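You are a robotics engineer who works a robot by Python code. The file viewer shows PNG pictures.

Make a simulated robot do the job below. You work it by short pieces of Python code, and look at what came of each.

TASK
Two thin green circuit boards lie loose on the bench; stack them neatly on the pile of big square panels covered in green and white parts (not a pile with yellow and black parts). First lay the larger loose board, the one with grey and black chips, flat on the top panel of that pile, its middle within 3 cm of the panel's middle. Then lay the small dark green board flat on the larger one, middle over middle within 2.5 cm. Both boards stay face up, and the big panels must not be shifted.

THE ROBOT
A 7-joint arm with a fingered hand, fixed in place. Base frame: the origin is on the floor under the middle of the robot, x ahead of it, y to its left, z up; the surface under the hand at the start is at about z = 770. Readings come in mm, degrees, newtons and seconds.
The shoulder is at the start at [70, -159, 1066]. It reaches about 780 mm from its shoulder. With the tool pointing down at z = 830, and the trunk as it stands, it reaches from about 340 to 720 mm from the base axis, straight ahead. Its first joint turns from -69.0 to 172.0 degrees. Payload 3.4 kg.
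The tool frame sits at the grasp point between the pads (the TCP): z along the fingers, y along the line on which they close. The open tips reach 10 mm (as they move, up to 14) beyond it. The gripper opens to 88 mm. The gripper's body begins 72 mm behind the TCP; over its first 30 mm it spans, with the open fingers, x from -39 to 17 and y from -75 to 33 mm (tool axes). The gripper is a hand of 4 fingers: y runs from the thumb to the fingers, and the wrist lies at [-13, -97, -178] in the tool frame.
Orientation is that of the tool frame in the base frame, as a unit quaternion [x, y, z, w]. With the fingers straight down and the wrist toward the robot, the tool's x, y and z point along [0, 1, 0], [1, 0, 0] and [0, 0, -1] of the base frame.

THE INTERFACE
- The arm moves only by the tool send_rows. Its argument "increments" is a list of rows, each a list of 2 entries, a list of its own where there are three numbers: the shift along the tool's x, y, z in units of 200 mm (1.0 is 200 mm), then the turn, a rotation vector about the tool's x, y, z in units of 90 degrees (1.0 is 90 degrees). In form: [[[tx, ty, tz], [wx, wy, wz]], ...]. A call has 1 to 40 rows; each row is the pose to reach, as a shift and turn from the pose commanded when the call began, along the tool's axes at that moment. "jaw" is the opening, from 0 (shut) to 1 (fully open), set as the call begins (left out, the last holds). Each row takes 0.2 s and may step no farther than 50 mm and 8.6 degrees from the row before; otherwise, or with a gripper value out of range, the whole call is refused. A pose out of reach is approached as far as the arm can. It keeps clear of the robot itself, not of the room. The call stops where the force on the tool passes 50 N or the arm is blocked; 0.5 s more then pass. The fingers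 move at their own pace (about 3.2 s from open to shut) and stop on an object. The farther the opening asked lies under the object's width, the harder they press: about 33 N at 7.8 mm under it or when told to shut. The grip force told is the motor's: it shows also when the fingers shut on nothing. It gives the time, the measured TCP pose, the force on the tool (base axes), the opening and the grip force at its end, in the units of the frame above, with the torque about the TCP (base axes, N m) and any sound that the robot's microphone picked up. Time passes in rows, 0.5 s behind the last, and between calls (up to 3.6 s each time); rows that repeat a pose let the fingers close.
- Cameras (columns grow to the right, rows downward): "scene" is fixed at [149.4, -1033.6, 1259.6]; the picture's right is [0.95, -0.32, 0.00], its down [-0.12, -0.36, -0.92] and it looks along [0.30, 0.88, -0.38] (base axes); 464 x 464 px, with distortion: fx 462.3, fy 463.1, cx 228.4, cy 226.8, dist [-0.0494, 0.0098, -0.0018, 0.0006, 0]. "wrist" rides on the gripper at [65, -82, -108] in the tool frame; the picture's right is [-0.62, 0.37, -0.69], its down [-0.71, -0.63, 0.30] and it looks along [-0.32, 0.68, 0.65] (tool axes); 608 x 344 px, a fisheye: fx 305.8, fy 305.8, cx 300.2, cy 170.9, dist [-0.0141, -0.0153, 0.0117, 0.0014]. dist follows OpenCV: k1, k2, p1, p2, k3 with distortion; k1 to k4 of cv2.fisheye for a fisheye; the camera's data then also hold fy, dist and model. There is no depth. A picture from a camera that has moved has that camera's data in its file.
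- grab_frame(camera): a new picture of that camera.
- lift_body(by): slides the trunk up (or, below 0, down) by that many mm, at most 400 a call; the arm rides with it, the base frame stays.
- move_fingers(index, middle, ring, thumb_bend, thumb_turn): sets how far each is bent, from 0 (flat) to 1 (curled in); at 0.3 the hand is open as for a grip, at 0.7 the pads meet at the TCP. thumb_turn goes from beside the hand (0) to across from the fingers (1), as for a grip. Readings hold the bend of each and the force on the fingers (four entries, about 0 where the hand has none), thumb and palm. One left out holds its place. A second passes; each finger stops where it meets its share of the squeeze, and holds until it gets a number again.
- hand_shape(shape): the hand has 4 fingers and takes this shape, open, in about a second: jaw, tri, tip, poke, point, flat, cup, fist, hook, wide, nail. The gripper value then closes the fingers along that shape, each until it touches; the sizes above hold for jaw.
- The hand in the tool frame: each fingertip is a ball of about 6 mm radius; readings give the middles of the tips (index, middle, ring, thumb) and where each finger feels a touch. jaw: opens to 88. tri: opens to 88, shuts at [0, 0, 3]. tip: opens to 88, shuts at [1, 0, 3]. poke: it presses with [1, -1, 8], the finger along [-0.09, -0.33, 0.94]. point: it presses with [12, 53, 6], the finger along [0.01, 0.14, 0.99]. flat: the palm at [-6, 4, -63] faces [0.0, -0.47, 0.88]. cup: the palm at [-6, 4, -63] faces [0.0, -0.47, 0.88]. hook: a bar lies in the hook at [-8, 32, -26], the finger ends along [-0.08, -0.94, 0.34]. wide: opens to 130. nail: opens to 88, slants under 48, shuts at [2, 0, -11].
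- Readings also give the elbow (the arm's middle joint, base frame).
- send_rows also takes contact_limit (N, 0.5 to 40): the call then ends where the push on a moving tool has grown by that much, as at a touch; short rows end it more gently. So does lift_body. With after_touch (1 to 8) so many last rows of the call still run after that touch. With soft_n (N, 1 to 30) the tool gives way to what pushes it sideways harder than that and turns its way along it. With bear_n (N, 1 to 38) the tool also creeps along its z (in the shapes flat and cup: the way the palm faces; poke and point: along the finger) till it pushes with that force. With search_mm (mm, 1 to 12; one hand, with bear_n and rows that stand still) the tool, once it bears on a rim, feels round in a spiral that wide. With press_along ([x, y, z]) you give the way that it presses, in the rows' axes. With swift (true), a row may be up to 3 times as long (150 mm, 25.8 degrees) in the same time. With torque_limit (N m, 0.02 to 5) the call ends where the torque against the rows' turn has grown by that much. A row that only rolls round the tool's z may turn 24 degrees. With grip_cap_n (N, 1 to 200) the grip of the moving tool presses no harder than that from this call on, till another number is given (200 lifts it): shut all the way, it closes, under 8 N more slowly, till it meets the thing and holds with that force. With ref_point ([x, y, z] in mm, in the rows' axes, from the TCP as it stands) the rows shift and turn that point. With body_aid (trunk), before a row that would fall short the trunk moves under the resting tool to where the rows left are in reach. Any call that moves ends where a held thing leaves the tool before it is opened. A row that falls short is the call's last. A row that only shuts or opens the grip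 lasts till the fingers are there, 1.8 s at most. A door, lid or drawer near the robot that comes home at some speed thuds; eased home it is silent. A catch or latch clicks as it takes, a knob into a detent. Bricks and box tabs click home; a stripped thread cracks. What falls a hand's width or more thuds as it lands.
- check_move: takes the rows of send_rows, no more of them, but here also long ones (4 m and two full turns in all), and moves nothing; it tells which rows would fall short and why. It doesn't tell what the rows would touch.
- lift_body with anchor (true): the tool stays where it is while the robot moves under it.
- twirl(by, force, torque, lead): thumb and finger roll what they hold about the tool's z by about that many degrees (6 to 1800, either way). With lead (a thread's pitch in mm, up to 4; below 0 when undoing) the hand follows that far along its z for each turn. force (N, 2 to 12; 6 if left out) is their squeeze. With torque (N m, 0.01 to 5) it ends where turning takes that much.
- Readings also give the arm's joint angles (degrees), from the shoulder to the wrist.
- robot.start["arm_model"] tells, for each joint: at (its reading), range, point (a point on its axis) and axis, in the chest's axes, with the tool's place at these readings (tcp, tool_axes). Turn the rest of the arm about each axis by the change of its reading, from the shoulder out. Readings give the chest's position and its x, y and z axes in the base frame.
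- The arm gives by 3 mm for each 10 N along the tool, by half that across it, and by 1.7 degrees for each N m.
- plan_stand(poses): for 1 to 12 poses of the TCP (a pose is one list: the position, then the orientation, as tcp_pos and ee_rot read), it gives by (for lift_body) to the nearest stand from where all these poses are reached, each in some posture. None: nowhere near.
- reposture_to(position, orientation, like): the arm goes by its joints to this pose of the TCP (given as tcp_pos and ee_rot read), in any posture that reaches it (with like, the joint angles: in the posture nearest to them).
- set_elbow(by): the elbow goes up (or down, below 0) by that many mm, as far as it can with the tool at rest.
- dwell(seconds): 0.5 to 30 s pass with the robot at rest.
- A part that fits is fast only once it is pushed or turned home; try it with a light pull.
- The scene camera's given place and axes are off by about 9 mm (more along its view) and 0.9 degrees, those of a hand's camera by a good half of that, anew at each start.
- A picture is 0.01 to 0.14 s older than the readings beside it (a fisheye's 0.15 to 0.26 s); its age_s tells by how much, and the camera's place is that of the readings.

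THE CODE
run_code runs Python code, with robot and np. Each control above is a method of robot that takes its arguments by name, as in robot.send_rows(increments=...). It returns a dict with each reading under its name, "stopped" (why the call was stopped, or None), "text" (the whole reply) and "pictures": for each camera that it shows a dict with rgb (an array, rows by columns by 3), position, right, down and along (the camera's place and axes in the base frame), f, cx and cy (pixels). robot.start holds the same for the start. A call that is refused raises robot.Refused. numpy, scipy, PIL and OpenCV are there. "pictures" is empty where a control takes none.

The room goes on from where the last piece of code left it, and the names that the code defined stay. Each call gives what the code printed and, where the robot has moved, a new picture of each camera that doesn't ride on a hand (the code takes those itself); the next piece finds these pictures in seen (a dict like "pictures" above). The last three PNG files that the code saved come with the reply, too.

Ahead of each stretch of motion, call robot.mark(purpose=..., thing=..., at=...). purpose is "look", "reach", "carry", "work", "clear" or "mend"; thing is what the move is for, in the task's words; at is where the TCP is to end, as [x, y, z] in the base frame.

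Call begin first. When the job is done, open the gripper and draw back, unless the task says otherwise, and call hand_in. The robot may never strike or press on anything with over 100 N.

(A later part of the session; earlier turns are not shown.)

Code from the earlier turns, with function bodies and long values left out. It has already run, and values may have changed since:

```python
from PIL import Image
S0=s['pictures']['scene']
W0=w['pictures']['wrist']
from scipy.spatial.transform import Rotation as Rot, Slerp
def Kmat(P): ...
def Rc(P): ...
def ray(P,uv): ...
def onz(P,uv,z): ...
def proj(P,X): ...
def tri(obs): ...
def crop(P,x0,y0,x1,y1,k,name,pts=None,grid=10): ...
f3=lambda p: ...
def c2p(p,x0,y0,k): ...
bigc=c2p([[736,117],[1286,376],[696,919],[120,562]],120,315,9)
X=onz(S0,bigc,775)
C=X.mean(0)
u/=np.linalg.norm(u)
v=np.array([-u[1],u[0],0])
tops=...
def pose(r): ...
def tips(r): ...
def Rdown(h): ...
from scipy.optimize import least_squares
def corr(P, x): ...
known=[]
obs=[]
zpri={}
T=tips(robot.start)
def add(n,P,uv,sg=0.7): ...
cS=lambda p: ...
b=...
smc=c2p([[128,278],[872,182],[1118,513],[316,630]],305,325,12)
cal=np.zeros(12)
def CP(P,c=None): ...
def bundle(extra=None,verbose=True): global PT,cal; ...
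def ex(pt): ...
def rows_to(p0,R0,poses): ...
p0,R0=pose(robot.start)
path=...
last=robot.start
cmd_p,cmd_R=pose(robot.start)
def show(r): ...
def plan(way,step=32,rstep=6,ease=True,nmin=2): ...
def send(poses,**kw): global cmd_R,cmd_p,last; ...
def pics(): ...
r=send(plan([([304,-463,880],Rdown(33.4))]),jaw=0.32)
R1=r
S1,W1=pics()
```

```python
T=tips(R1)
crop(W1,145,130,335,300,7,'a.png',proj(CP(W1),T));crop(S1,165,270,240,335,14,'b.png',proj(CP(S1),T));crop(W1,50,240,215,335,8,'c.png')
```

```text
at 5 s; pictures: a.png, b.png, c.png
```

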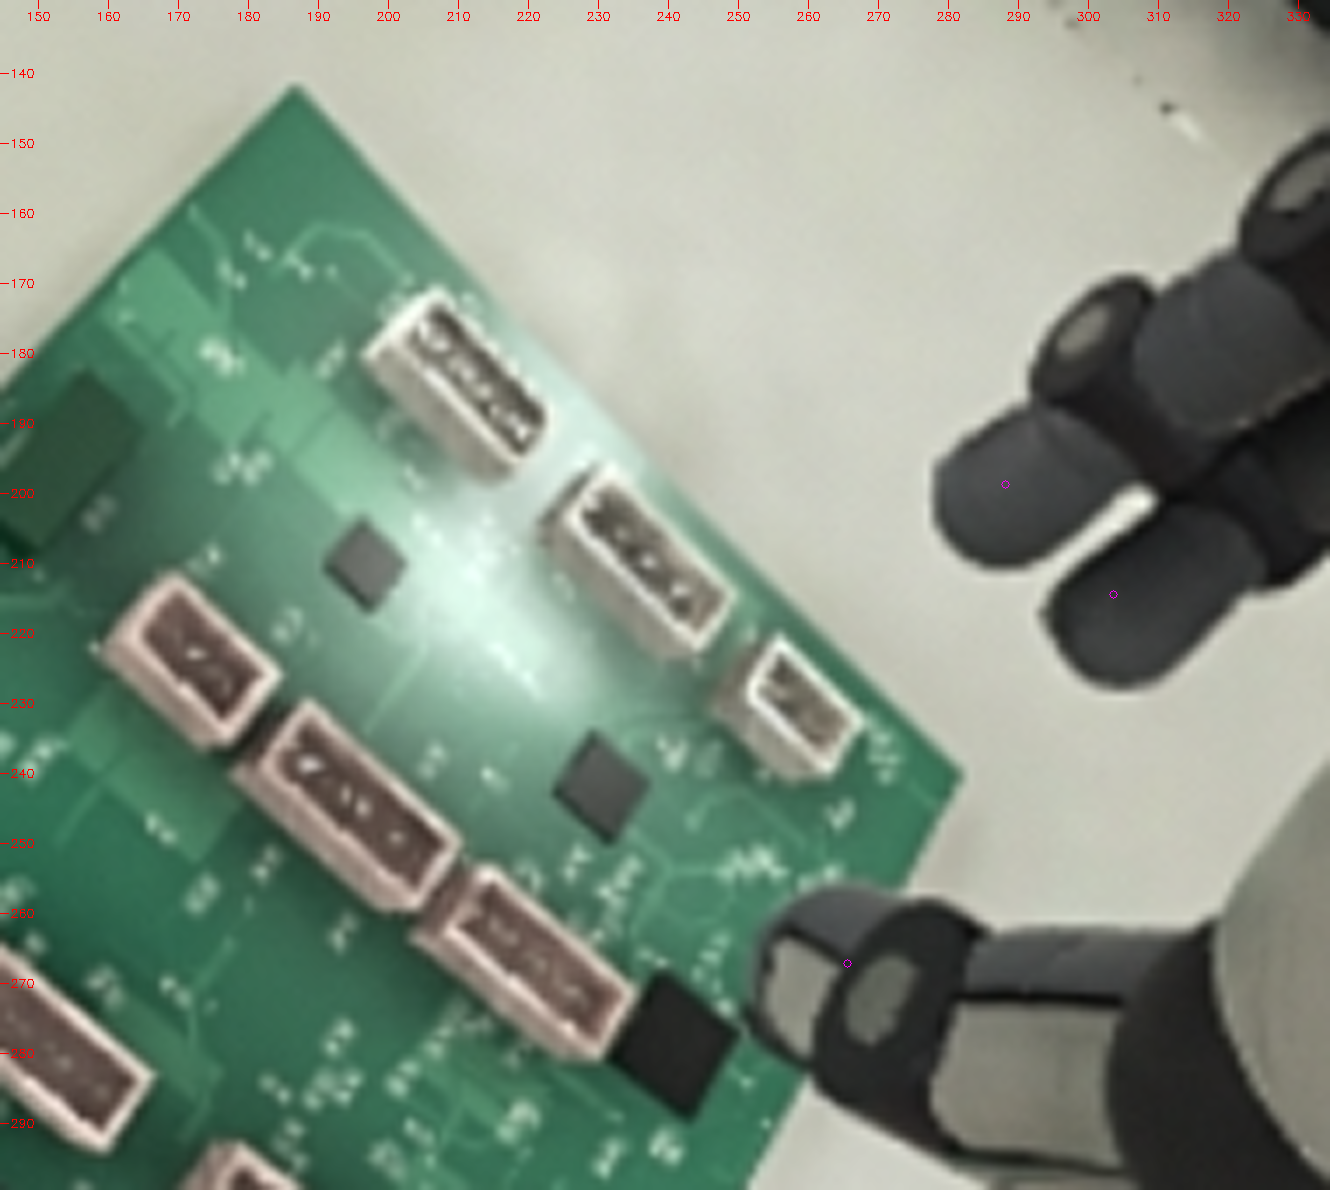

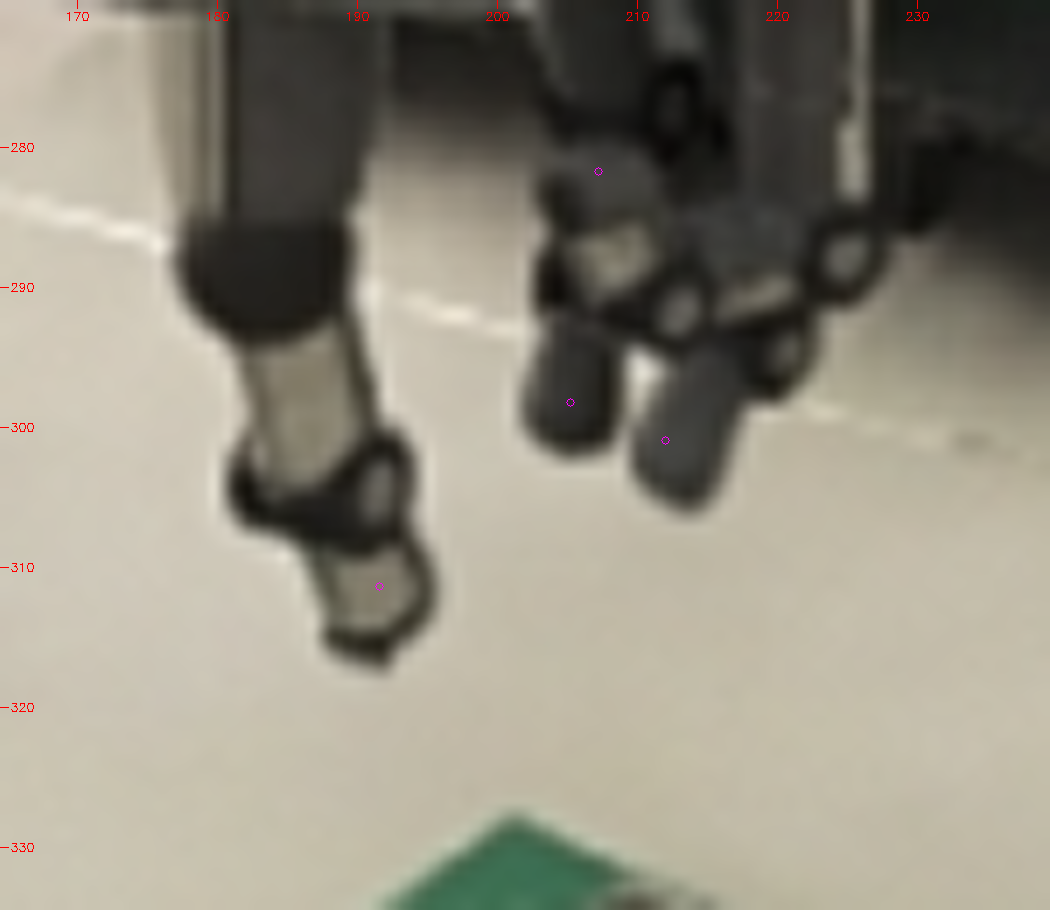

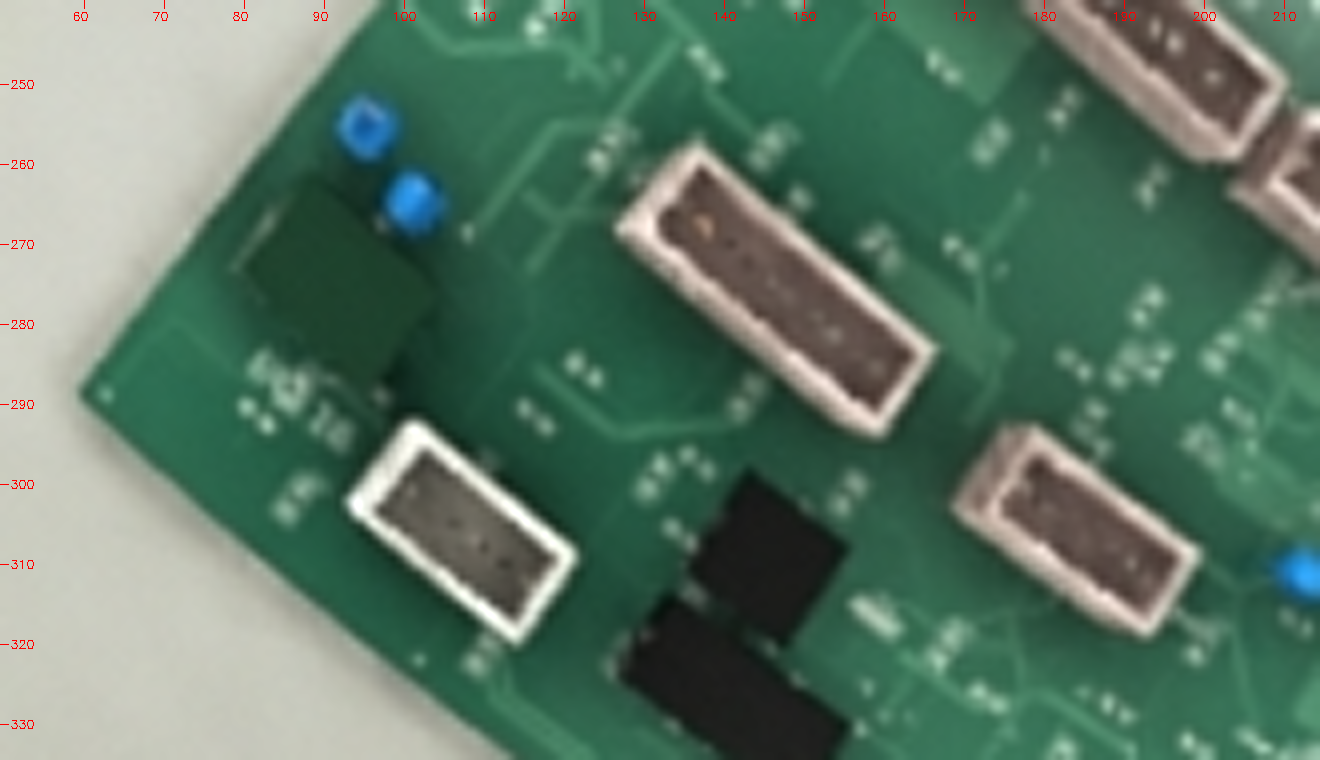

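```python
ca=lambda p:c2p(p,145,130,7);cb=lambda p:c2p(p,165,270,14);cc=lambda p:c2p(p,50,240,8);cs=lambda p:c2p(p,120,315,9)
known+=[(W1,T[0],ca([1001,501]),1),(W1,T[1],ca([1118,616]),1.5),(W1,T[3],ca([842,975]),2),(S1,T[0],cb([572,408]),.5),(S1,T[1],cb([680,464]),.7),(S1,T[3],cb([380,597]),.6)]
add('B0',W1,ca([296,83]));add('B1',W1,ca([967,773]));add('B3',W1,cc([76,393]))
for i,p in enumerate([[259,762],[305,699],[463,838],[416,904]]):add('m%d'%i,W1,ca(p));add('m%d'%i,S0,cs(tops['mid'][i]))
for i,p in enumerate([[638,218],[698,141],[938,348],[881,437]]):add('n%d'%i,W1,cc(p));add('n%d'%i,S0,cs(tops['nearL'][i]))
for n,a,b in[('c0',ca([365,566]),[776,301]),('c1',ca([602,786]),[949,384]),('c2',ca([676,1044]),[995,505]),('c3',cc([768,557]),[486,597]),('fw',cc([461,531]),[311,548]),('far0',ca([474,378]),[838,194]),('far2',ca([802,703]),[1090,310])]:
    add(n,W1,a,.5);add(n,S0,cs(b),.5)
add('pB',W1,f3([1359,310]),1)
for i in range(4):zpri['B%d'%i]=(774,10)
def ex(pt):
    r=[]
    for grp in(['B0','B1','B2','B3'],['s0','s1','s2','s3'],['w0','w1','w2','w3'],['pA','pB'],['tA','tB'],['m0','m1','m2','m3'],['n0','n1','n2','n3']):
        z=np.array([pt[n][2] for n in grp]);r+=list((z-z.mean())/.3)
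    return np.array(r)
bundle(ex)
B=np.array([PT['B%d'%i] for i in range(4)]);C=B.mean(0);u=(B[0]-B[3]+B[1]-B[2]);u[2]=0;u/=np.linalg.norm(u);v=np.array([-u[1],u[0],0])
M=np.array([PT['m%d'%i] for i in range(4)])
print(C,np.degrees(np.arctan2(u[1],u[0])),np.linalg.norm(B-np.roll(B,1,0),axis=1),M.mean(0),(M-C)@u,(M-C)@v)
for n in('c0','c1','c2','n1','fw','far0'):print(n,(PT[n]-C)@u,(PT[n]-C)@v)
crop(W0,20,5,290,300,5,'a.png')
```

```text
cal [2.05, 2.53, 4.58, -0.58, 0.23, 0.51, 1.79, -3.74, -2.38, -0.01, 0.19, 0.1] cost 13.245808048274732
B0 [ 328.2 -369.1  770.8] [0.2, 0.1]
B1 [ 399.5 -478.   770.8] [0.0, 0.0]
B2 [ 264.6 -566.5  770.8] [0.0]
B3 [ 194.2 -457.3  770.8] [0.4, 0.4]
c0 [ 318.4 -429.2  772.8] [0.0, 0.1]
c1 [ 340.7 -462.1  772.5] [0.1, 0.2]
c2 [ 338.2 -494.8  772.4] [0.0, 0.1]
c3 [ 250.5 -488.2  772.5] [0.1, 0.2]
far0 [ 336.1 -411.4  780. ] [0.0, 0.1]
far2 [ 368.3 -460.3  780.3] [0.1, 0.2]
fw [ 223.2 -476.2  780.7] [0.1, 0.2]
m0 [ 294.4 -447.3  780.3] [0.0, 0.1]
m1 [ 302.2 -442.3  780.3] [0.2, 0.4]
m2 [ 315.6 -461.9  780.4] [0.1, 0.2]
m3 [ 307.3 -467.1  780.3] [0.2, 0.3]
n0 [ 248.  -456.   780.2] [0.3, 0.9]
n1 [ 255.8 -451.1  780.2] [0.1, 0.2]
n2 [ 271.2 -474.7  780.2] [0.1, 0.1]
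n3 [ 263.  -480.4  780.2] [0.1, 0.3]
pA [ 391.5 -163.3  925.9] [0.7, 1.0]
pB [ 617.3 -391.8  925.9] [0.3, 0.4, 0.4]
s0 [ 487.7 -492.3  775. ] [0.0]
s1 [ 596.5 -509.6  775. ] [0.0]
s2 [ 584.3 -579.9  775. ] [0.0]
s3 [ 475.5 -563.   775. ] [0.0]
tA [ 331.4 -158.2  792.8] [0.1, 0.0]
tB [ 614.3 -439.   792.8] [0.5, 0.5]
w0 [ 458.4 -201.3  941.3] [0.4, 0.2]
w1 [ 512.7 -256.   941.3] [0.1, 0.0]
w2 [ 567.3 -311.6  941.3] [0.1, 0.1]
w3 [ 622.  -366.1  941.3] [0.4, 0.3]
[ 296.6 -467.7  770.8] 33.30813668215617 [160.5 130.2 161.3 129.9] [ 304.9 -454.7  780.3] [ 9.4 18.7 19.   9.2] [18.3 18.2 -5.5 -5.4]
c0 39.402857415141796 20.276592181840275
c1 39.9402099146519 -19.454426357509366
c2 19.89494140740479 -45.45619911653712
n1 -24.97154356822028 36.307671670400495
fw -66.01055380519703 33.223445962265195
far0 63.94054380148395 25.44067154592074
at 5 s; pictures: a.png
```

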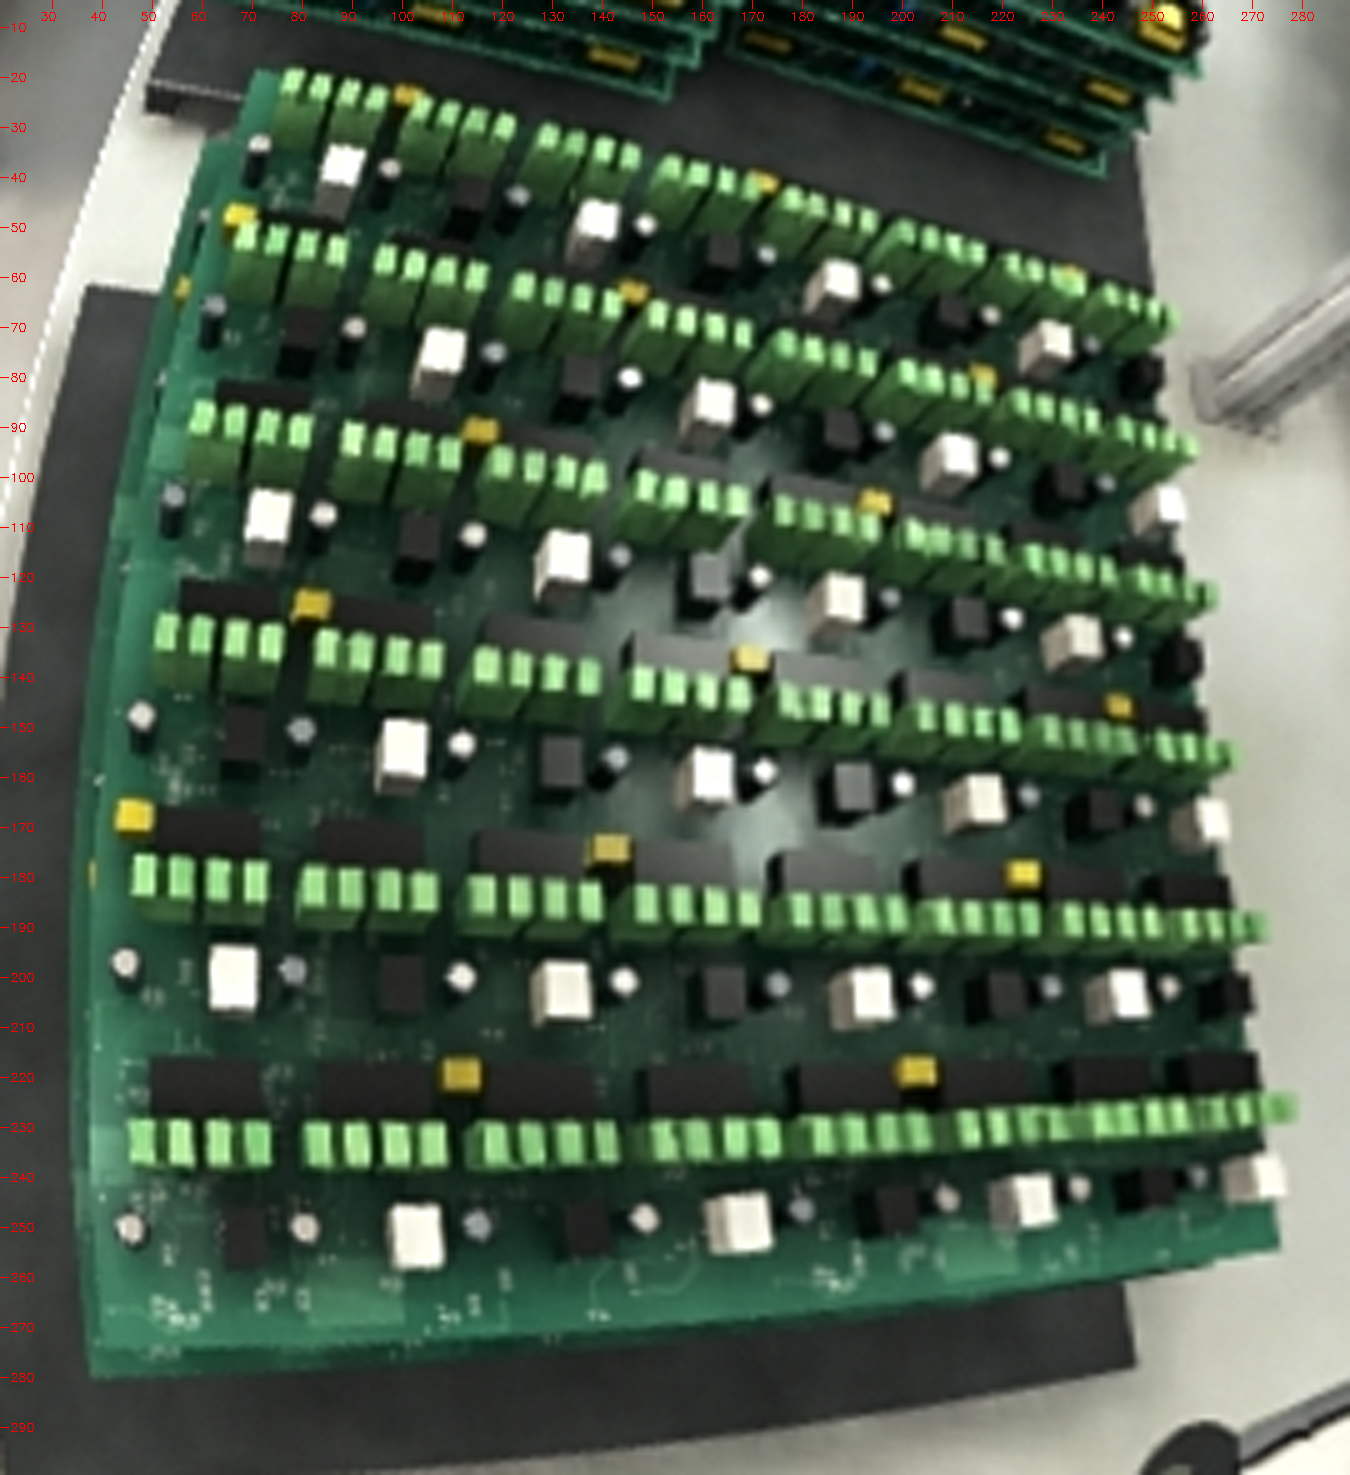

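```python
G=M.mean(0)-1.0*v
off=cmd_p-pose(last)[0];print(G,off)
robot.mark(purpose='reach',thing='larger loose board',at=[G[0],G[1],781])
r=send(plan([([G[0]+.5,G[1]-.5,795],Rdown(33.4))],step=28))
R2=r;S2,W2=pics();T=tips(r)
crop(W2,170,130,400,330,6,'a.png',np.r_[proj(CP(W2),T),proj(CP(W2),M)]);crop(S2,160,315,250,390,12,'b.png',np.r_[proj(CP(S2),T),proj(CP(S2),M)])
print((T-C)@u,(T-C)@v,T[:,2])
```

```text
[ 305.4 -455.5  780.3] [ 0.8 -0.9 -0.9]
{'stopped': None, 'time': 7.1, 'tcp_pos': [305.0, -454.5, 797.4], 'ee_rot': [0.476, 0.879, 0.001, 0.002], 'contact_force': [1.0, -0.1, -0.1], 'ft_torque': [0.02, 0.04, 0.01], 'gripper_width': 27.1, 'grasp_force': 0.1, 'finger forces': [0.0, 0.0, 0.0, 0.1, 0.0, 0.0], 'fingertips': [[6.8, 19.7, 3.1], [-6.4, 20.2, 3.2], [-20.5, -5.6, -47.1], [-0.7, -19.9, 3.0]], 'joint angles': [142.6, 133.2, 55.3, 102.8, -90.7, -82.8, -54.8], 'elbow': [-25.5, -379.1, 917.1], 'chest position': [-1.5, -1.1, 1066.6]}
heading 33.1 z [0.004, -0.0, -1.0]
[34.  34.5  8.4 -5.6] [ 13.2  -0.  -13.9   5.8] [794.4 794.3 844.5 794.3]
at 7 s; pictures: scene, a.png, b.png
```

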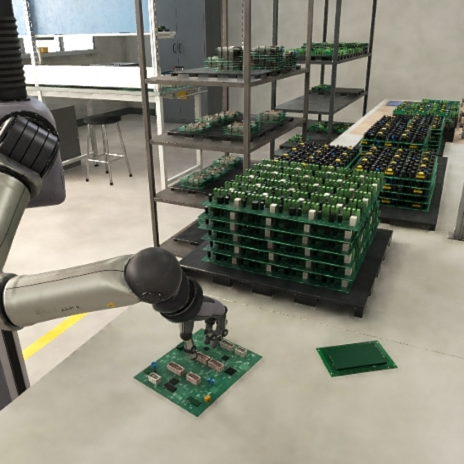

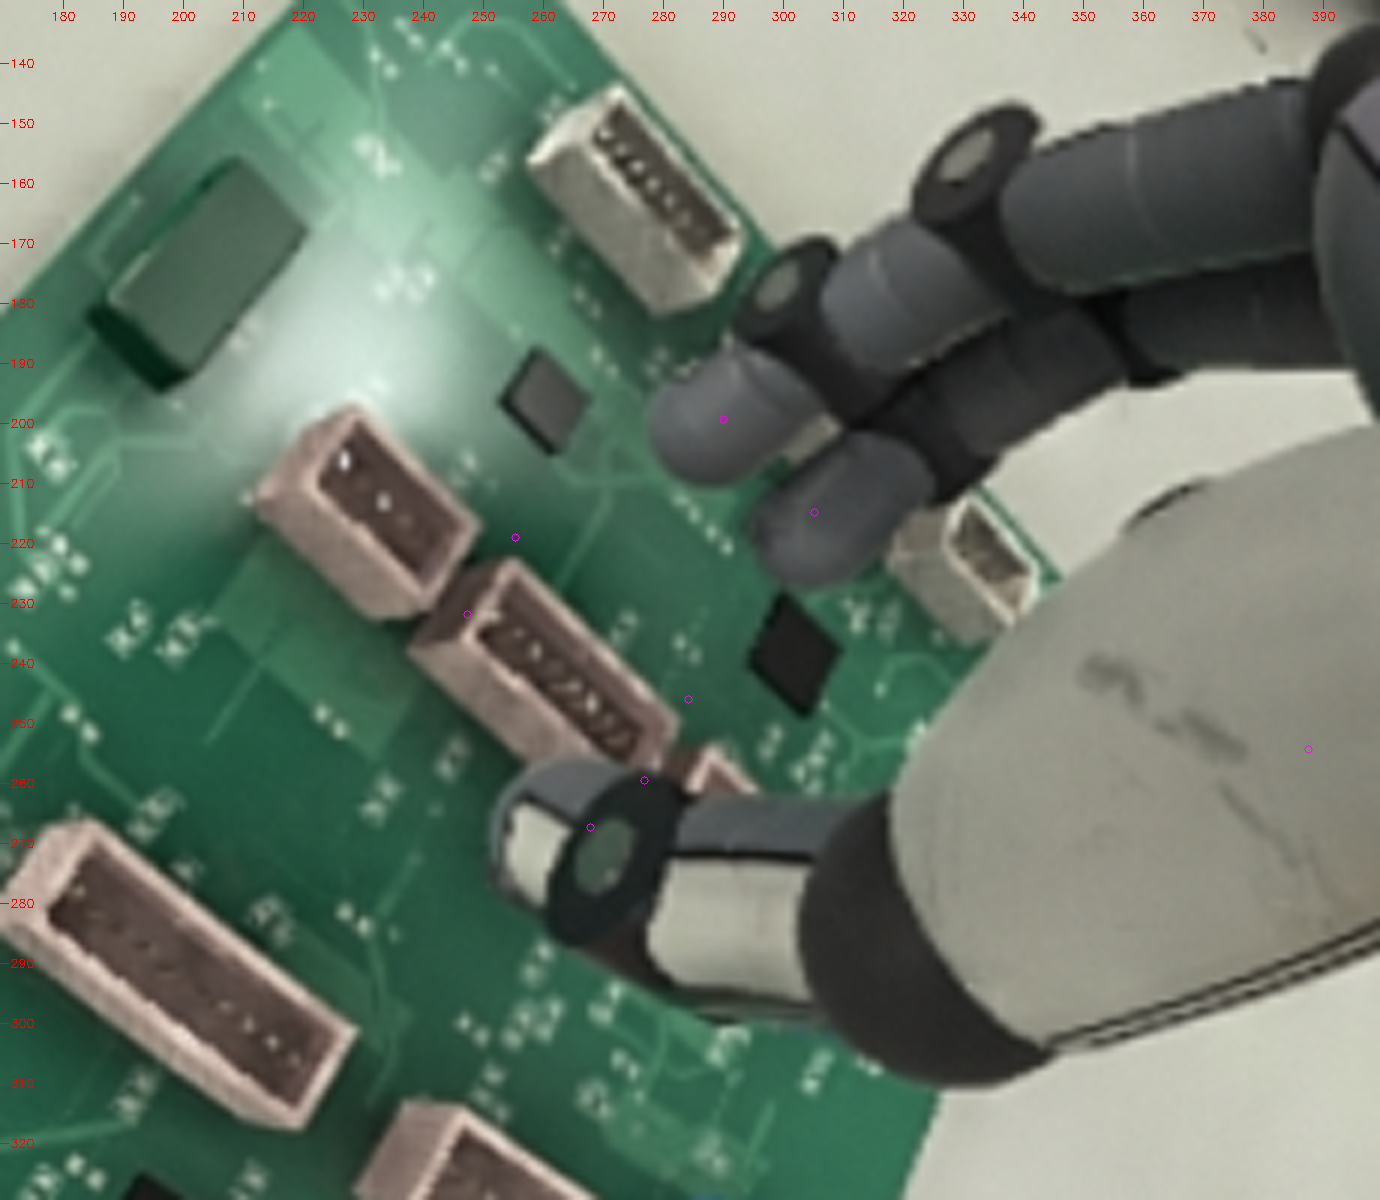

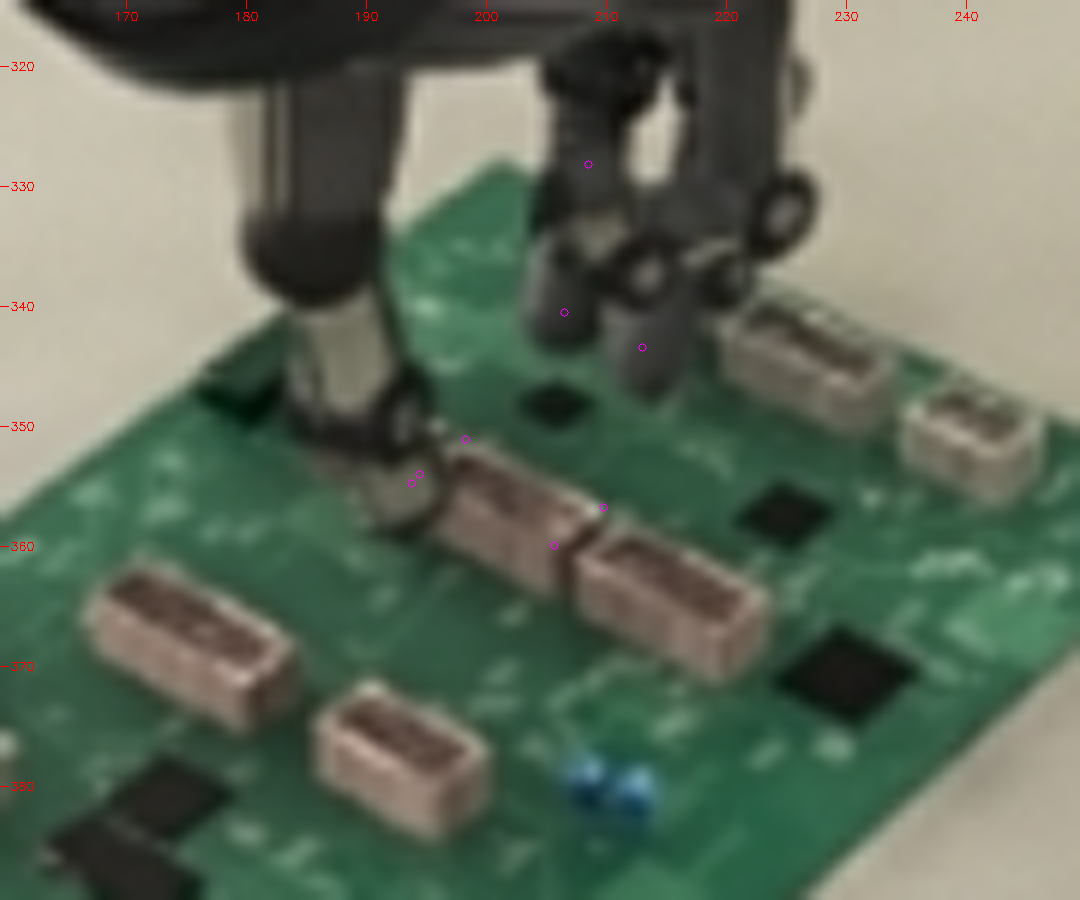

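```python
ca=lambda p:c2p(p,170,130,6);cb=lambda p:c2p(p,160,315,12)
for n,p in[('m0',[463,633]),('m1',[512,557]),('m2',[682,721]),('n0',[30,912]),('n1',[91,818]),('n2',[360,1030]),('n3',[304,1128]),('c0',[546,396]),('c1',[798,652]),('far0',[663,179])]:add(n,W2,ca(p),.6)
known+=[(S2,T[0],cb([562,316]),.6),(S2,T[1],cb([650,364]),.8)]
bundle(ex,False);print(np.round(cal,2).tolist())
B=np.array([PT['B%d'%i] for i in range(4)]);C=B.mean(0);u=(B[0]-B[3]+B[1]-B[2]);u[2]=0;u/=np.linalg.norm(u);v=np.array([-u[1],u[0],0])
M=np.array([PT['m%d'%i] for i in range(4)])
print(C,np.degrees(np.arctan2(u[1],u[0])),np.linalg.norm(B-np.roll(B,1,0),axis=1),M.mean(0),(M-C)@u,(M-C)@v)
print((T-C)@u,(T-C)@v)
cw=lambda p:c2p(p,20,5,5)
zp=PT['pA'][2];Q=onz(CP(W0),cw([[98,1350],[1281,1247],[252,68]]),zp);print(PT['pA'],PT['pB'],Q,np.linalg.norm(Q[1:]-Q[0],axis=1),[np.degrees(np.arctan2(*(q-Q[0])[1::-1])) for q in Q[1:]],(Q[1]+Q[2])/2)
```

```text
[7.7, 1.69, 3.65, -0.65, -0.23, 0.65, 2.18, -6.12, -3.06, -0.69, 0.07, -0.34]
[ 295.5 -469.   771.7] 33.355119837788955 [159.7 130.2 160.6 130.7] [ 303.8 -456.   780.9] [ 9.4 18.6 18.7  9.6] [18.3 18.2 -5.6 -5.3]
[35.6 36.1 10.1 -4. ] [ 13.7   0.5 -13.4   6.3]
[ 389.  -164.4  926.2] [ 614.3 -393.3  926.1] [[ 387.5 -165.3  926.2]
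 [ 614.3 -393.   926.2]
 [ 620.9   64.3  926.2]] [321.4 327.3] [np.float64(-45.12001537406247), np.float64(44.52917259765895)] [ 617.6 -164.4  926.2]
at 7 s; pictures: none, as the robot has not moved
```

```python
off=cmd_p-pose(last)[0]
G=M.mean(0)-0.7*v
tgt=np.array([G[0],G[1],780.5])
robot.mark(purpose='reach',thing='larger loose board',at=list(tgt))
a=cmd_p.copy();b=tgt+off
ps=[(np.r_[a[:2]+(b-a)[:2]*min(1,s*1.8),a[2]+(b[2]-a[2])*s],Rdown(33.5)) for s in(.25,.5,.68,.8,.88,.94,1)]
r=send(ps,contact_limit=3)
print(r['text'])
S3,W3=pics();T=tips(r)
crop(W3,170,130,400,330,6,'a.png',np.r_[proj(CP(W3),T),proj(CP(W3),M)]);crop(S3,160,315,250,390,12,'b.png')
print((T-C)@u,(T-C)@v,T[:,2])
```

```text
{'stopped': "stopped in row 7: the force on the tool changed by as much as was asked; the commanded pose now lies on the row's line, as far along as the tool got", 'time': 9.1, 'tcp_pos': [304.3, -456.6, 781.1], 'ee_rot': [0.473, 0.881, 0.0, 0.001], 'contact_force': [0.6, -0.9, 1.9], 'ft_torque': [-0.06, 0.06, -0.02], 'gripper_width': 27.2, 'grasp_force': 0.1, 'finger forces': [0.0, 0.0, 0.1, 0.1, 2.0, 0.0], 'fingertips': [[6.8, 19.7, 3.1], [-6.4, 20.2, 3.2], [-20.5, -5.6, -47.1], [0.2, -21.1, 3.0]], 'joint angles': [142.6, 133.1, 53.2, 100.8, -90.7, -81.0, -57.1], 'elbow': [-22.7, -378.2, 917.4], 'chest position': [-1.6, -1.0, 1066.6]}
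heading 33.5 z [0.002, -0.001, -1.0]
time: 9.1
tcp_pos: [304.3, -456.6, 781.1]
ee_rot: [0.473, 0.881, 0.0, 0.001]
contact_force: [0.6, -0.9, 1.9]
ft_torque: [-0.06, 0.06, -0.02]
gripper_width: 27.2
grasp_force: 0.1
shape: tri
bend: [0.57, 0.57, 0.95, 0.58, 1.0]
finger forces: [0.0, 0.0, 0.1, 0.1, 2.0, 0.0]
fingertips: [[6.8, 19.7, 3.1], [-6.4, 20.2, 3.2], [-20.5, -5.6, -47.1], [0.2, -21.1, 3.0]]
touch: [-, -, -, [2.9, -24.4, 10.1]]
joint angles: [142.6, 133.1, 53.2, 100.8, -90.7, -81.0, -57.1]
elbow: [-22.7, -378.2, 917.4]
joints allow a turn about the tool's z of: [170.0, -80.0]
trunk travel left (down, up): [-689.0, 151.0]
chest position: [-1.6, -1.0, 1066.6]
chest axes: [[1.0, 0.0, 0.0006], [0.0, 1.0, 0.0018], [-0.0006, -0.0018, 1.0]]
stopped in row 7: the force on the tool changed by as much as was asked; the commanded pose now lies on the row's line, as far along as the tool got
[33.8 34.4  8.6 -6.9] [ 12.4  -0.8 -14.9   5.7] [778.  777.9 828.2 778.1]
at 9 s; pictures: scene, a.png, b.png
```

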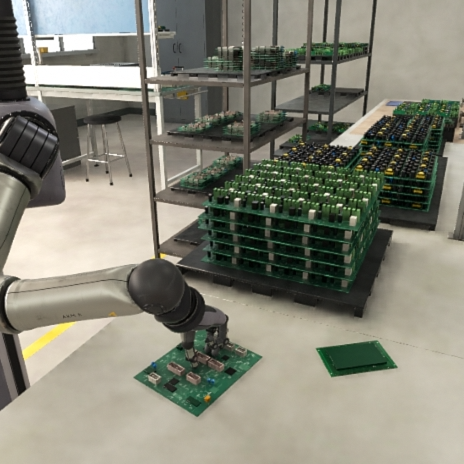

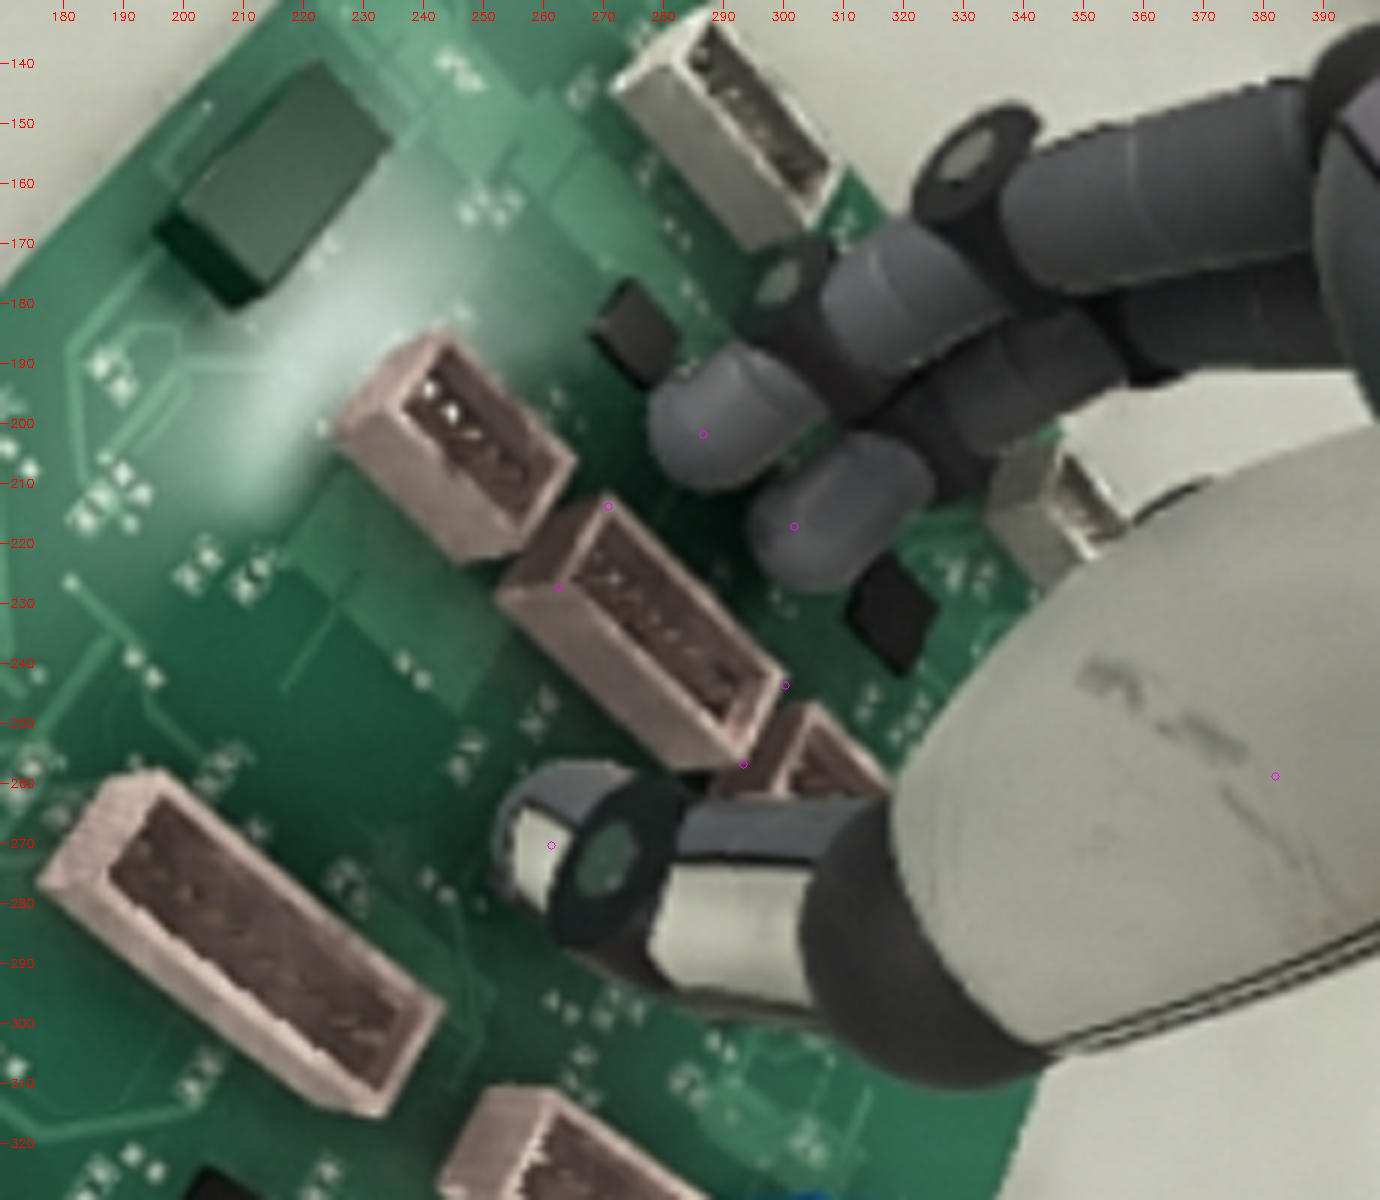

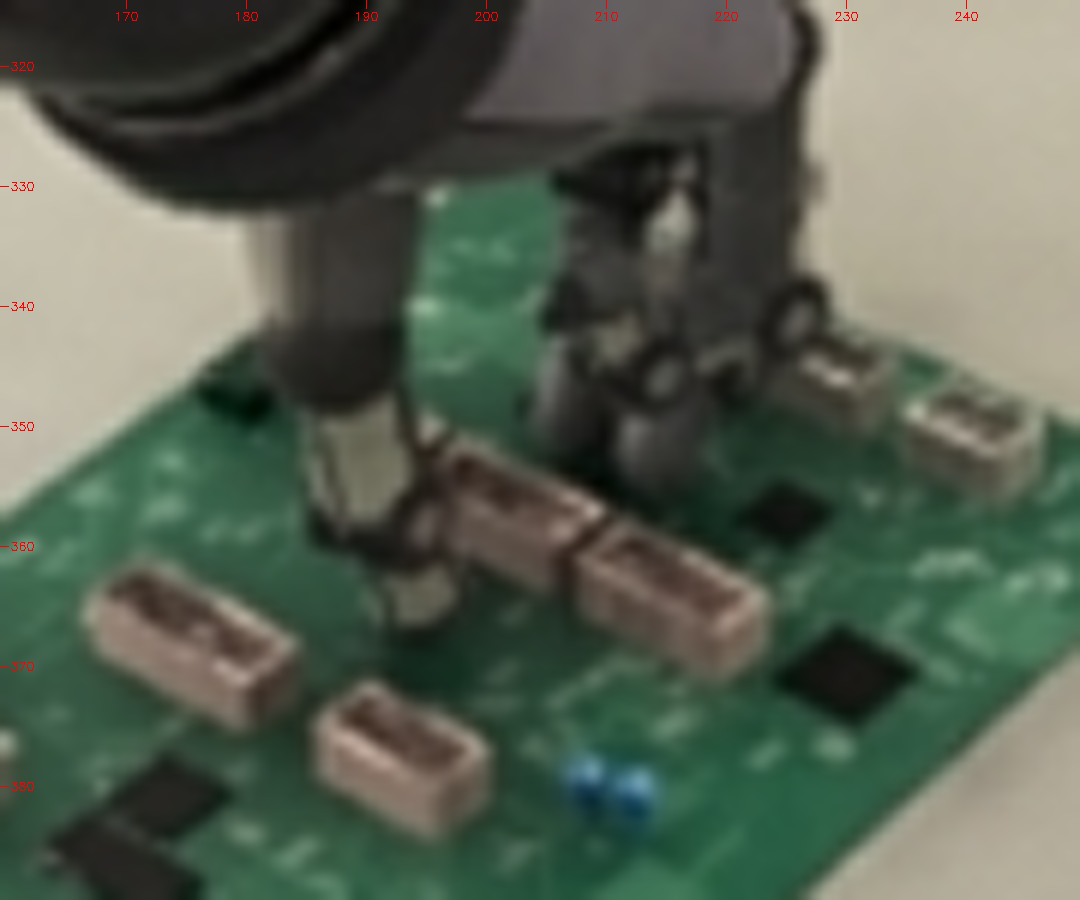

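```python
r=send([(cmd_p,cmd_R)],jaw=0.0,grip_cap_n=22)
print(r['text'])
R4=r;S4,W4=pics();T=tips(r)
crop(W4,170,130,400,330,6,'a.png',np.r_[proj(CP(W4),T),proj(CP(W4),M)]);crop(S4,160,315,250,390,12,'b.png')
print((T-C)@u,(T-C)@v,T[:,2])
```

```text
{'stopped': None, 'time': 11.0, 'tcp_pos': [304.3, -456.5, 781.3], 'ee_rot': [0.472, 0.882, 0.002, 0.003], 'contact_force': [0.2, 0.8, 0.6], 'ft_torque': [0.04, -0.01, -0.06], 'gripper_width': 2.0, 'grasp_force': 22.5, 'finger forces': [13.9, 9.8, 0.0, 0.1, 23.8, 0.1], 'fingertips': [[10.2, 8.1, 3.9], [-8.3, 8.6, 3.2], [-21.4, -5.5, -51.2], [-0.3, -9.5, 3.7]], 'joint angles': [142.6, 133.2, 53.3, 100.8, -90.6, -80.9, -57.1], 'elbow': [-21.2, -376.8, 917.9], 'chest position': [-1.4, -1.0, 1066.6]}
heading 33.7 z [0.007, 0.001, -1.0]
time: 11.0
tcp_pos: [304.3, -456.5, 781.3]
ee_rot: [0.472, 0.882, 0.002, 0.003]
contact_force: [0.2, 0.8, 0.6]
mean force: [-0.19, -0.39, 2.07]
ft_torque: [0.04, -0.01, -0.06]
gripper_width: 2.0
grasp_force: 22.5
shape: tri
bend: [0.67, 0.69, 0.99, 0.68, 1.0]
finger forces: [13.9, 9.8, 0.0, 0.1, 23.8, 0.1]
fingertips: [[10.2, 8.1, 3.9], [-8.3, 8.6, 3.2], [-21.4, -5.5, -51.2], [-0.3, -9.5, 3.7]]
touch: [[8.8, 4.9, 4.2], [-7.5, 4.6, 3.0], -, [0.7, -5.6, 3.4]]
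joint angles: [142.6, 133.2, 53.3, 100.8, -90.6, -80.9, -57.1]
elbow: [-21.2, -376.8, 917.9]
joints allow a turn about the tool's z of: [170.0, -80.0]
trunk travel left (down, up): [-689.0, 151.0]
chest position: [-1.4, -1.0, 1066.6]
chest axes: [[1.0, 0.0, 0.0004], [0.0, 1.0, 0.0018], [-0.0004, -0.0018, 1.0]]
[22.3 22.9  8.5  4.7] [ 15.9  -2.6 -15.6   5.3] [777.4 778.2 832.5 777.5]
at 11 s; pictures: scene, a.png, b.png
```

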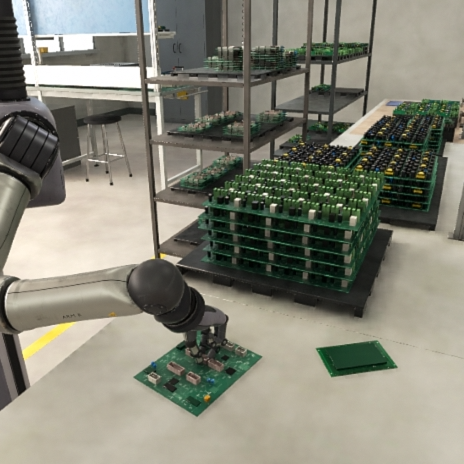

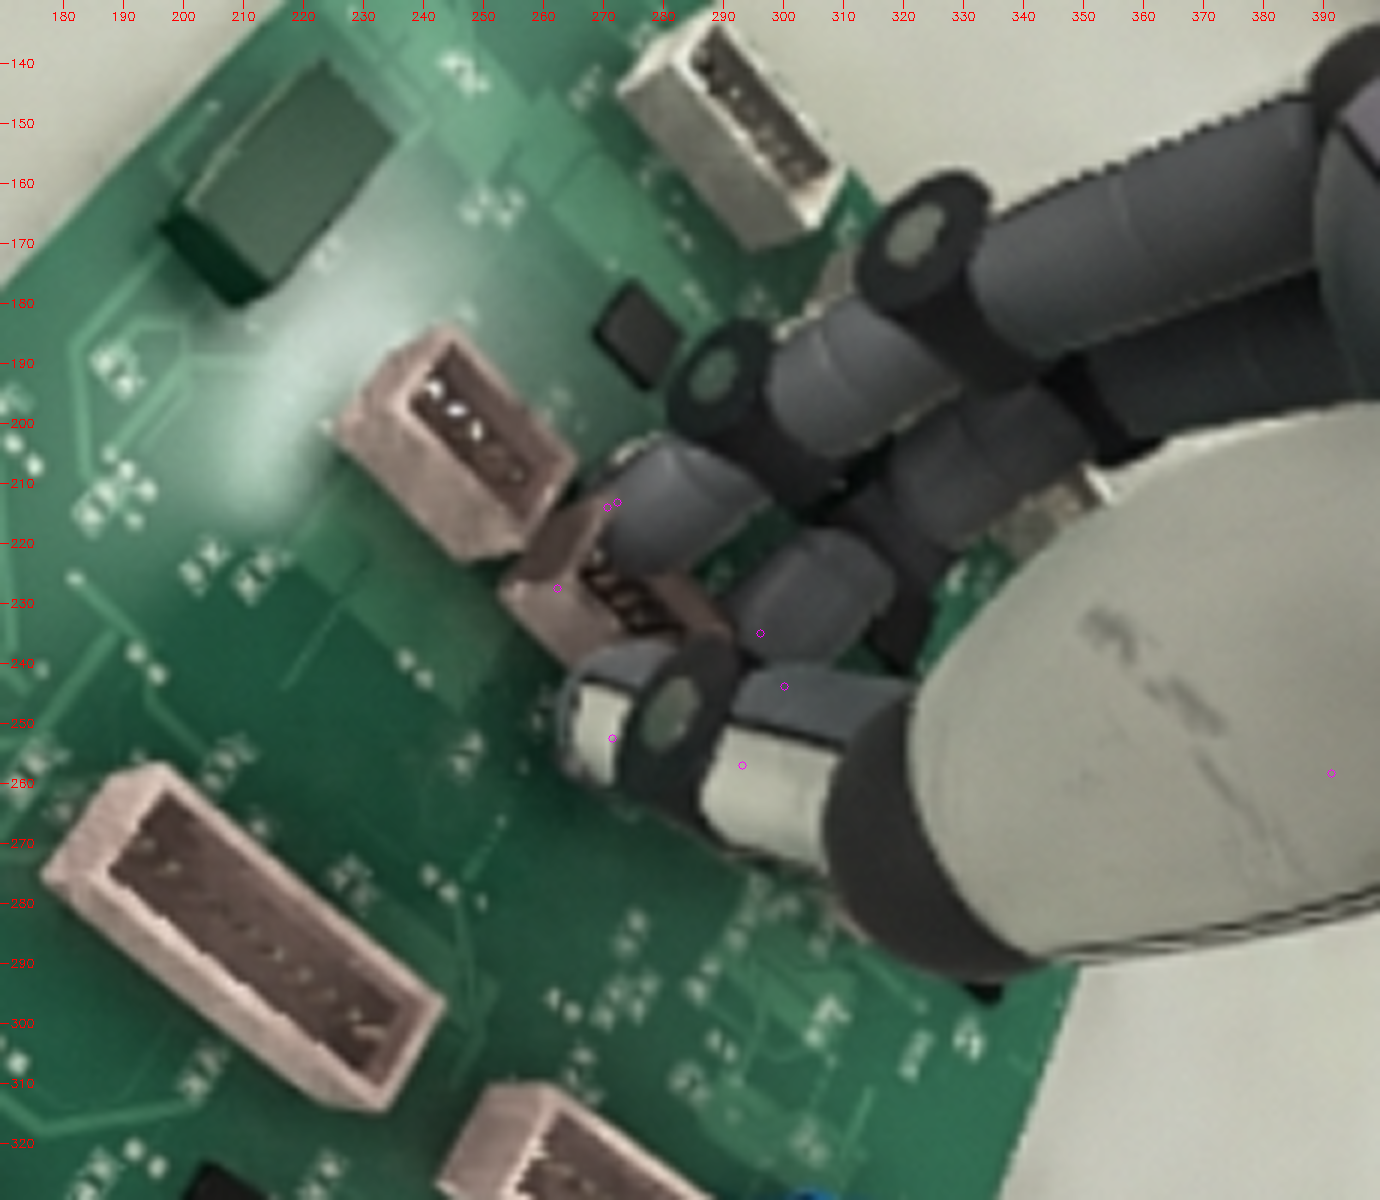

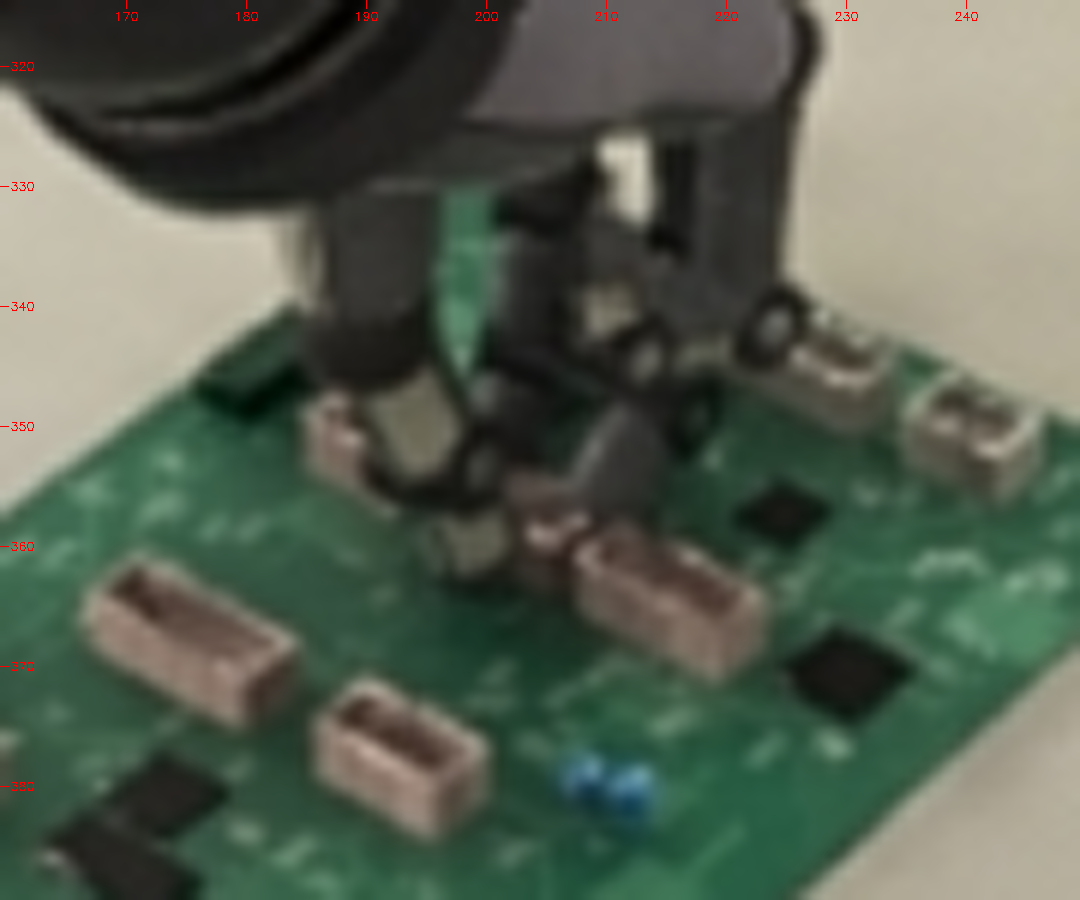

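```python
p4,Rq4=pose(R4)
Ct=Rq4.inv().apply(C-p4);Bt=Rq4.inv().apply(B-p4)
featT={n:Rq4.inv().apply(PT[n]-p4) for n in('B0','B1','B2','B3','n0','n1','n2','n3','c0','far0','fw','c3')}
PC=np.array([616.5,-165.5,0]);Rp=Rdown(45)
place=PC-Rp.apply(Ct);place[2]=962;print(Ct,place)
robot.mark(purpose='carry',thing='larger loose board',at=list(place))
a=cmd_p.copy()
r=send([(a+[0,0,h],cmd_R) for h in(2,6,13,22,33,43,50)])
print(r['text'])
S5,W5=pics();p,R=pose(r);F=p+R.apply(np.array(list(featT.values())))
crop(W5,0,0,608,344,3,'a.png',proj(CP(W5),F),grid=20);crop(S5,110,260,290,430,7,'b.png',proj(CP(S5),F))
```

```text
[ -5.5 -14.3   9.5] [ 622.7 -151.5  962. ]
{'stopped': None, 'time': 12.9, 'tcp_pos': [306.5, -457.3, 833.0], 'ee_rot': [0.472, 0.882, 0.001, 0.002], 'contact_force': [-0.2, -0.1, -0.3], 'ft_torque': [0.03, -0.01, 0.01], 'gripper_width': 1.6, 'grasp_force': 22.1, 'finger forces': [11.7, 11.7, 0.0, 0.0, 23.6, 0.1], 'fingertips': [[11.2, 4.4, 2.3], [-8.3, 8.6, 3.2], [-21.5, -4.0, -54.4], [-0.6, -10.1, 3.6]], 'joint angles': [142.0, 130.1, 59.6, 103.4, -88.0, -86.3, -52.2], 'elbow': [-18.8, -387.2, 930.5], 'chest position': [-1.4, -2.3, 1066.4]}
heading 33.7 z [0.004, -0.0, -1.0]
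time: 12.9
tcp_pos: [306.5, -457.3, 833.0]
ee_rot: [0.472, 0.882, 0.001, 0.002]
contact_force: [-0.2, -0.1, -0.3]
ft_torque: [0.03, -0.01, 0.01]
gripper_width: 1.6
grasp_force: 22.1
shape: tri
bend: [0.7, 0.68, 1.0, 0.68, 1.0]
finger forces: [11.7, 11.7, 0.0, 0.0, 23.6, 0.1]
fingertips: [[11.2, 4.4, 2.3], [-8.3, 8.6, 3.2], [-21.5, -4.0, -54.4], [-0.6, -10.1, 3.6]]
touch: [[10.2, 1.6, 2.7], [-7.6, 5.0, 2.2], -, [-0.8, -7.0, 3.1]]
joint angles: [142.0, 130.1, 59.6, 103.4, -88.0, -86.3, -52.2]
elbow: [-18.8, -387.2, 930.5]
joints allow a turn about the tool's z of: [170.0, -140.0]
trunk travel left (down, up): [-689.0, 151.0]
chest position: [-1.4, -2.3, 1066.4]
chest axes: [[1.0, 0.0, 0.0004], [0.0, 1.0, 0.002], [-0.0004, -0.002, 1.0]]
at 13 s; pictures: scene, a.png, b.png
```

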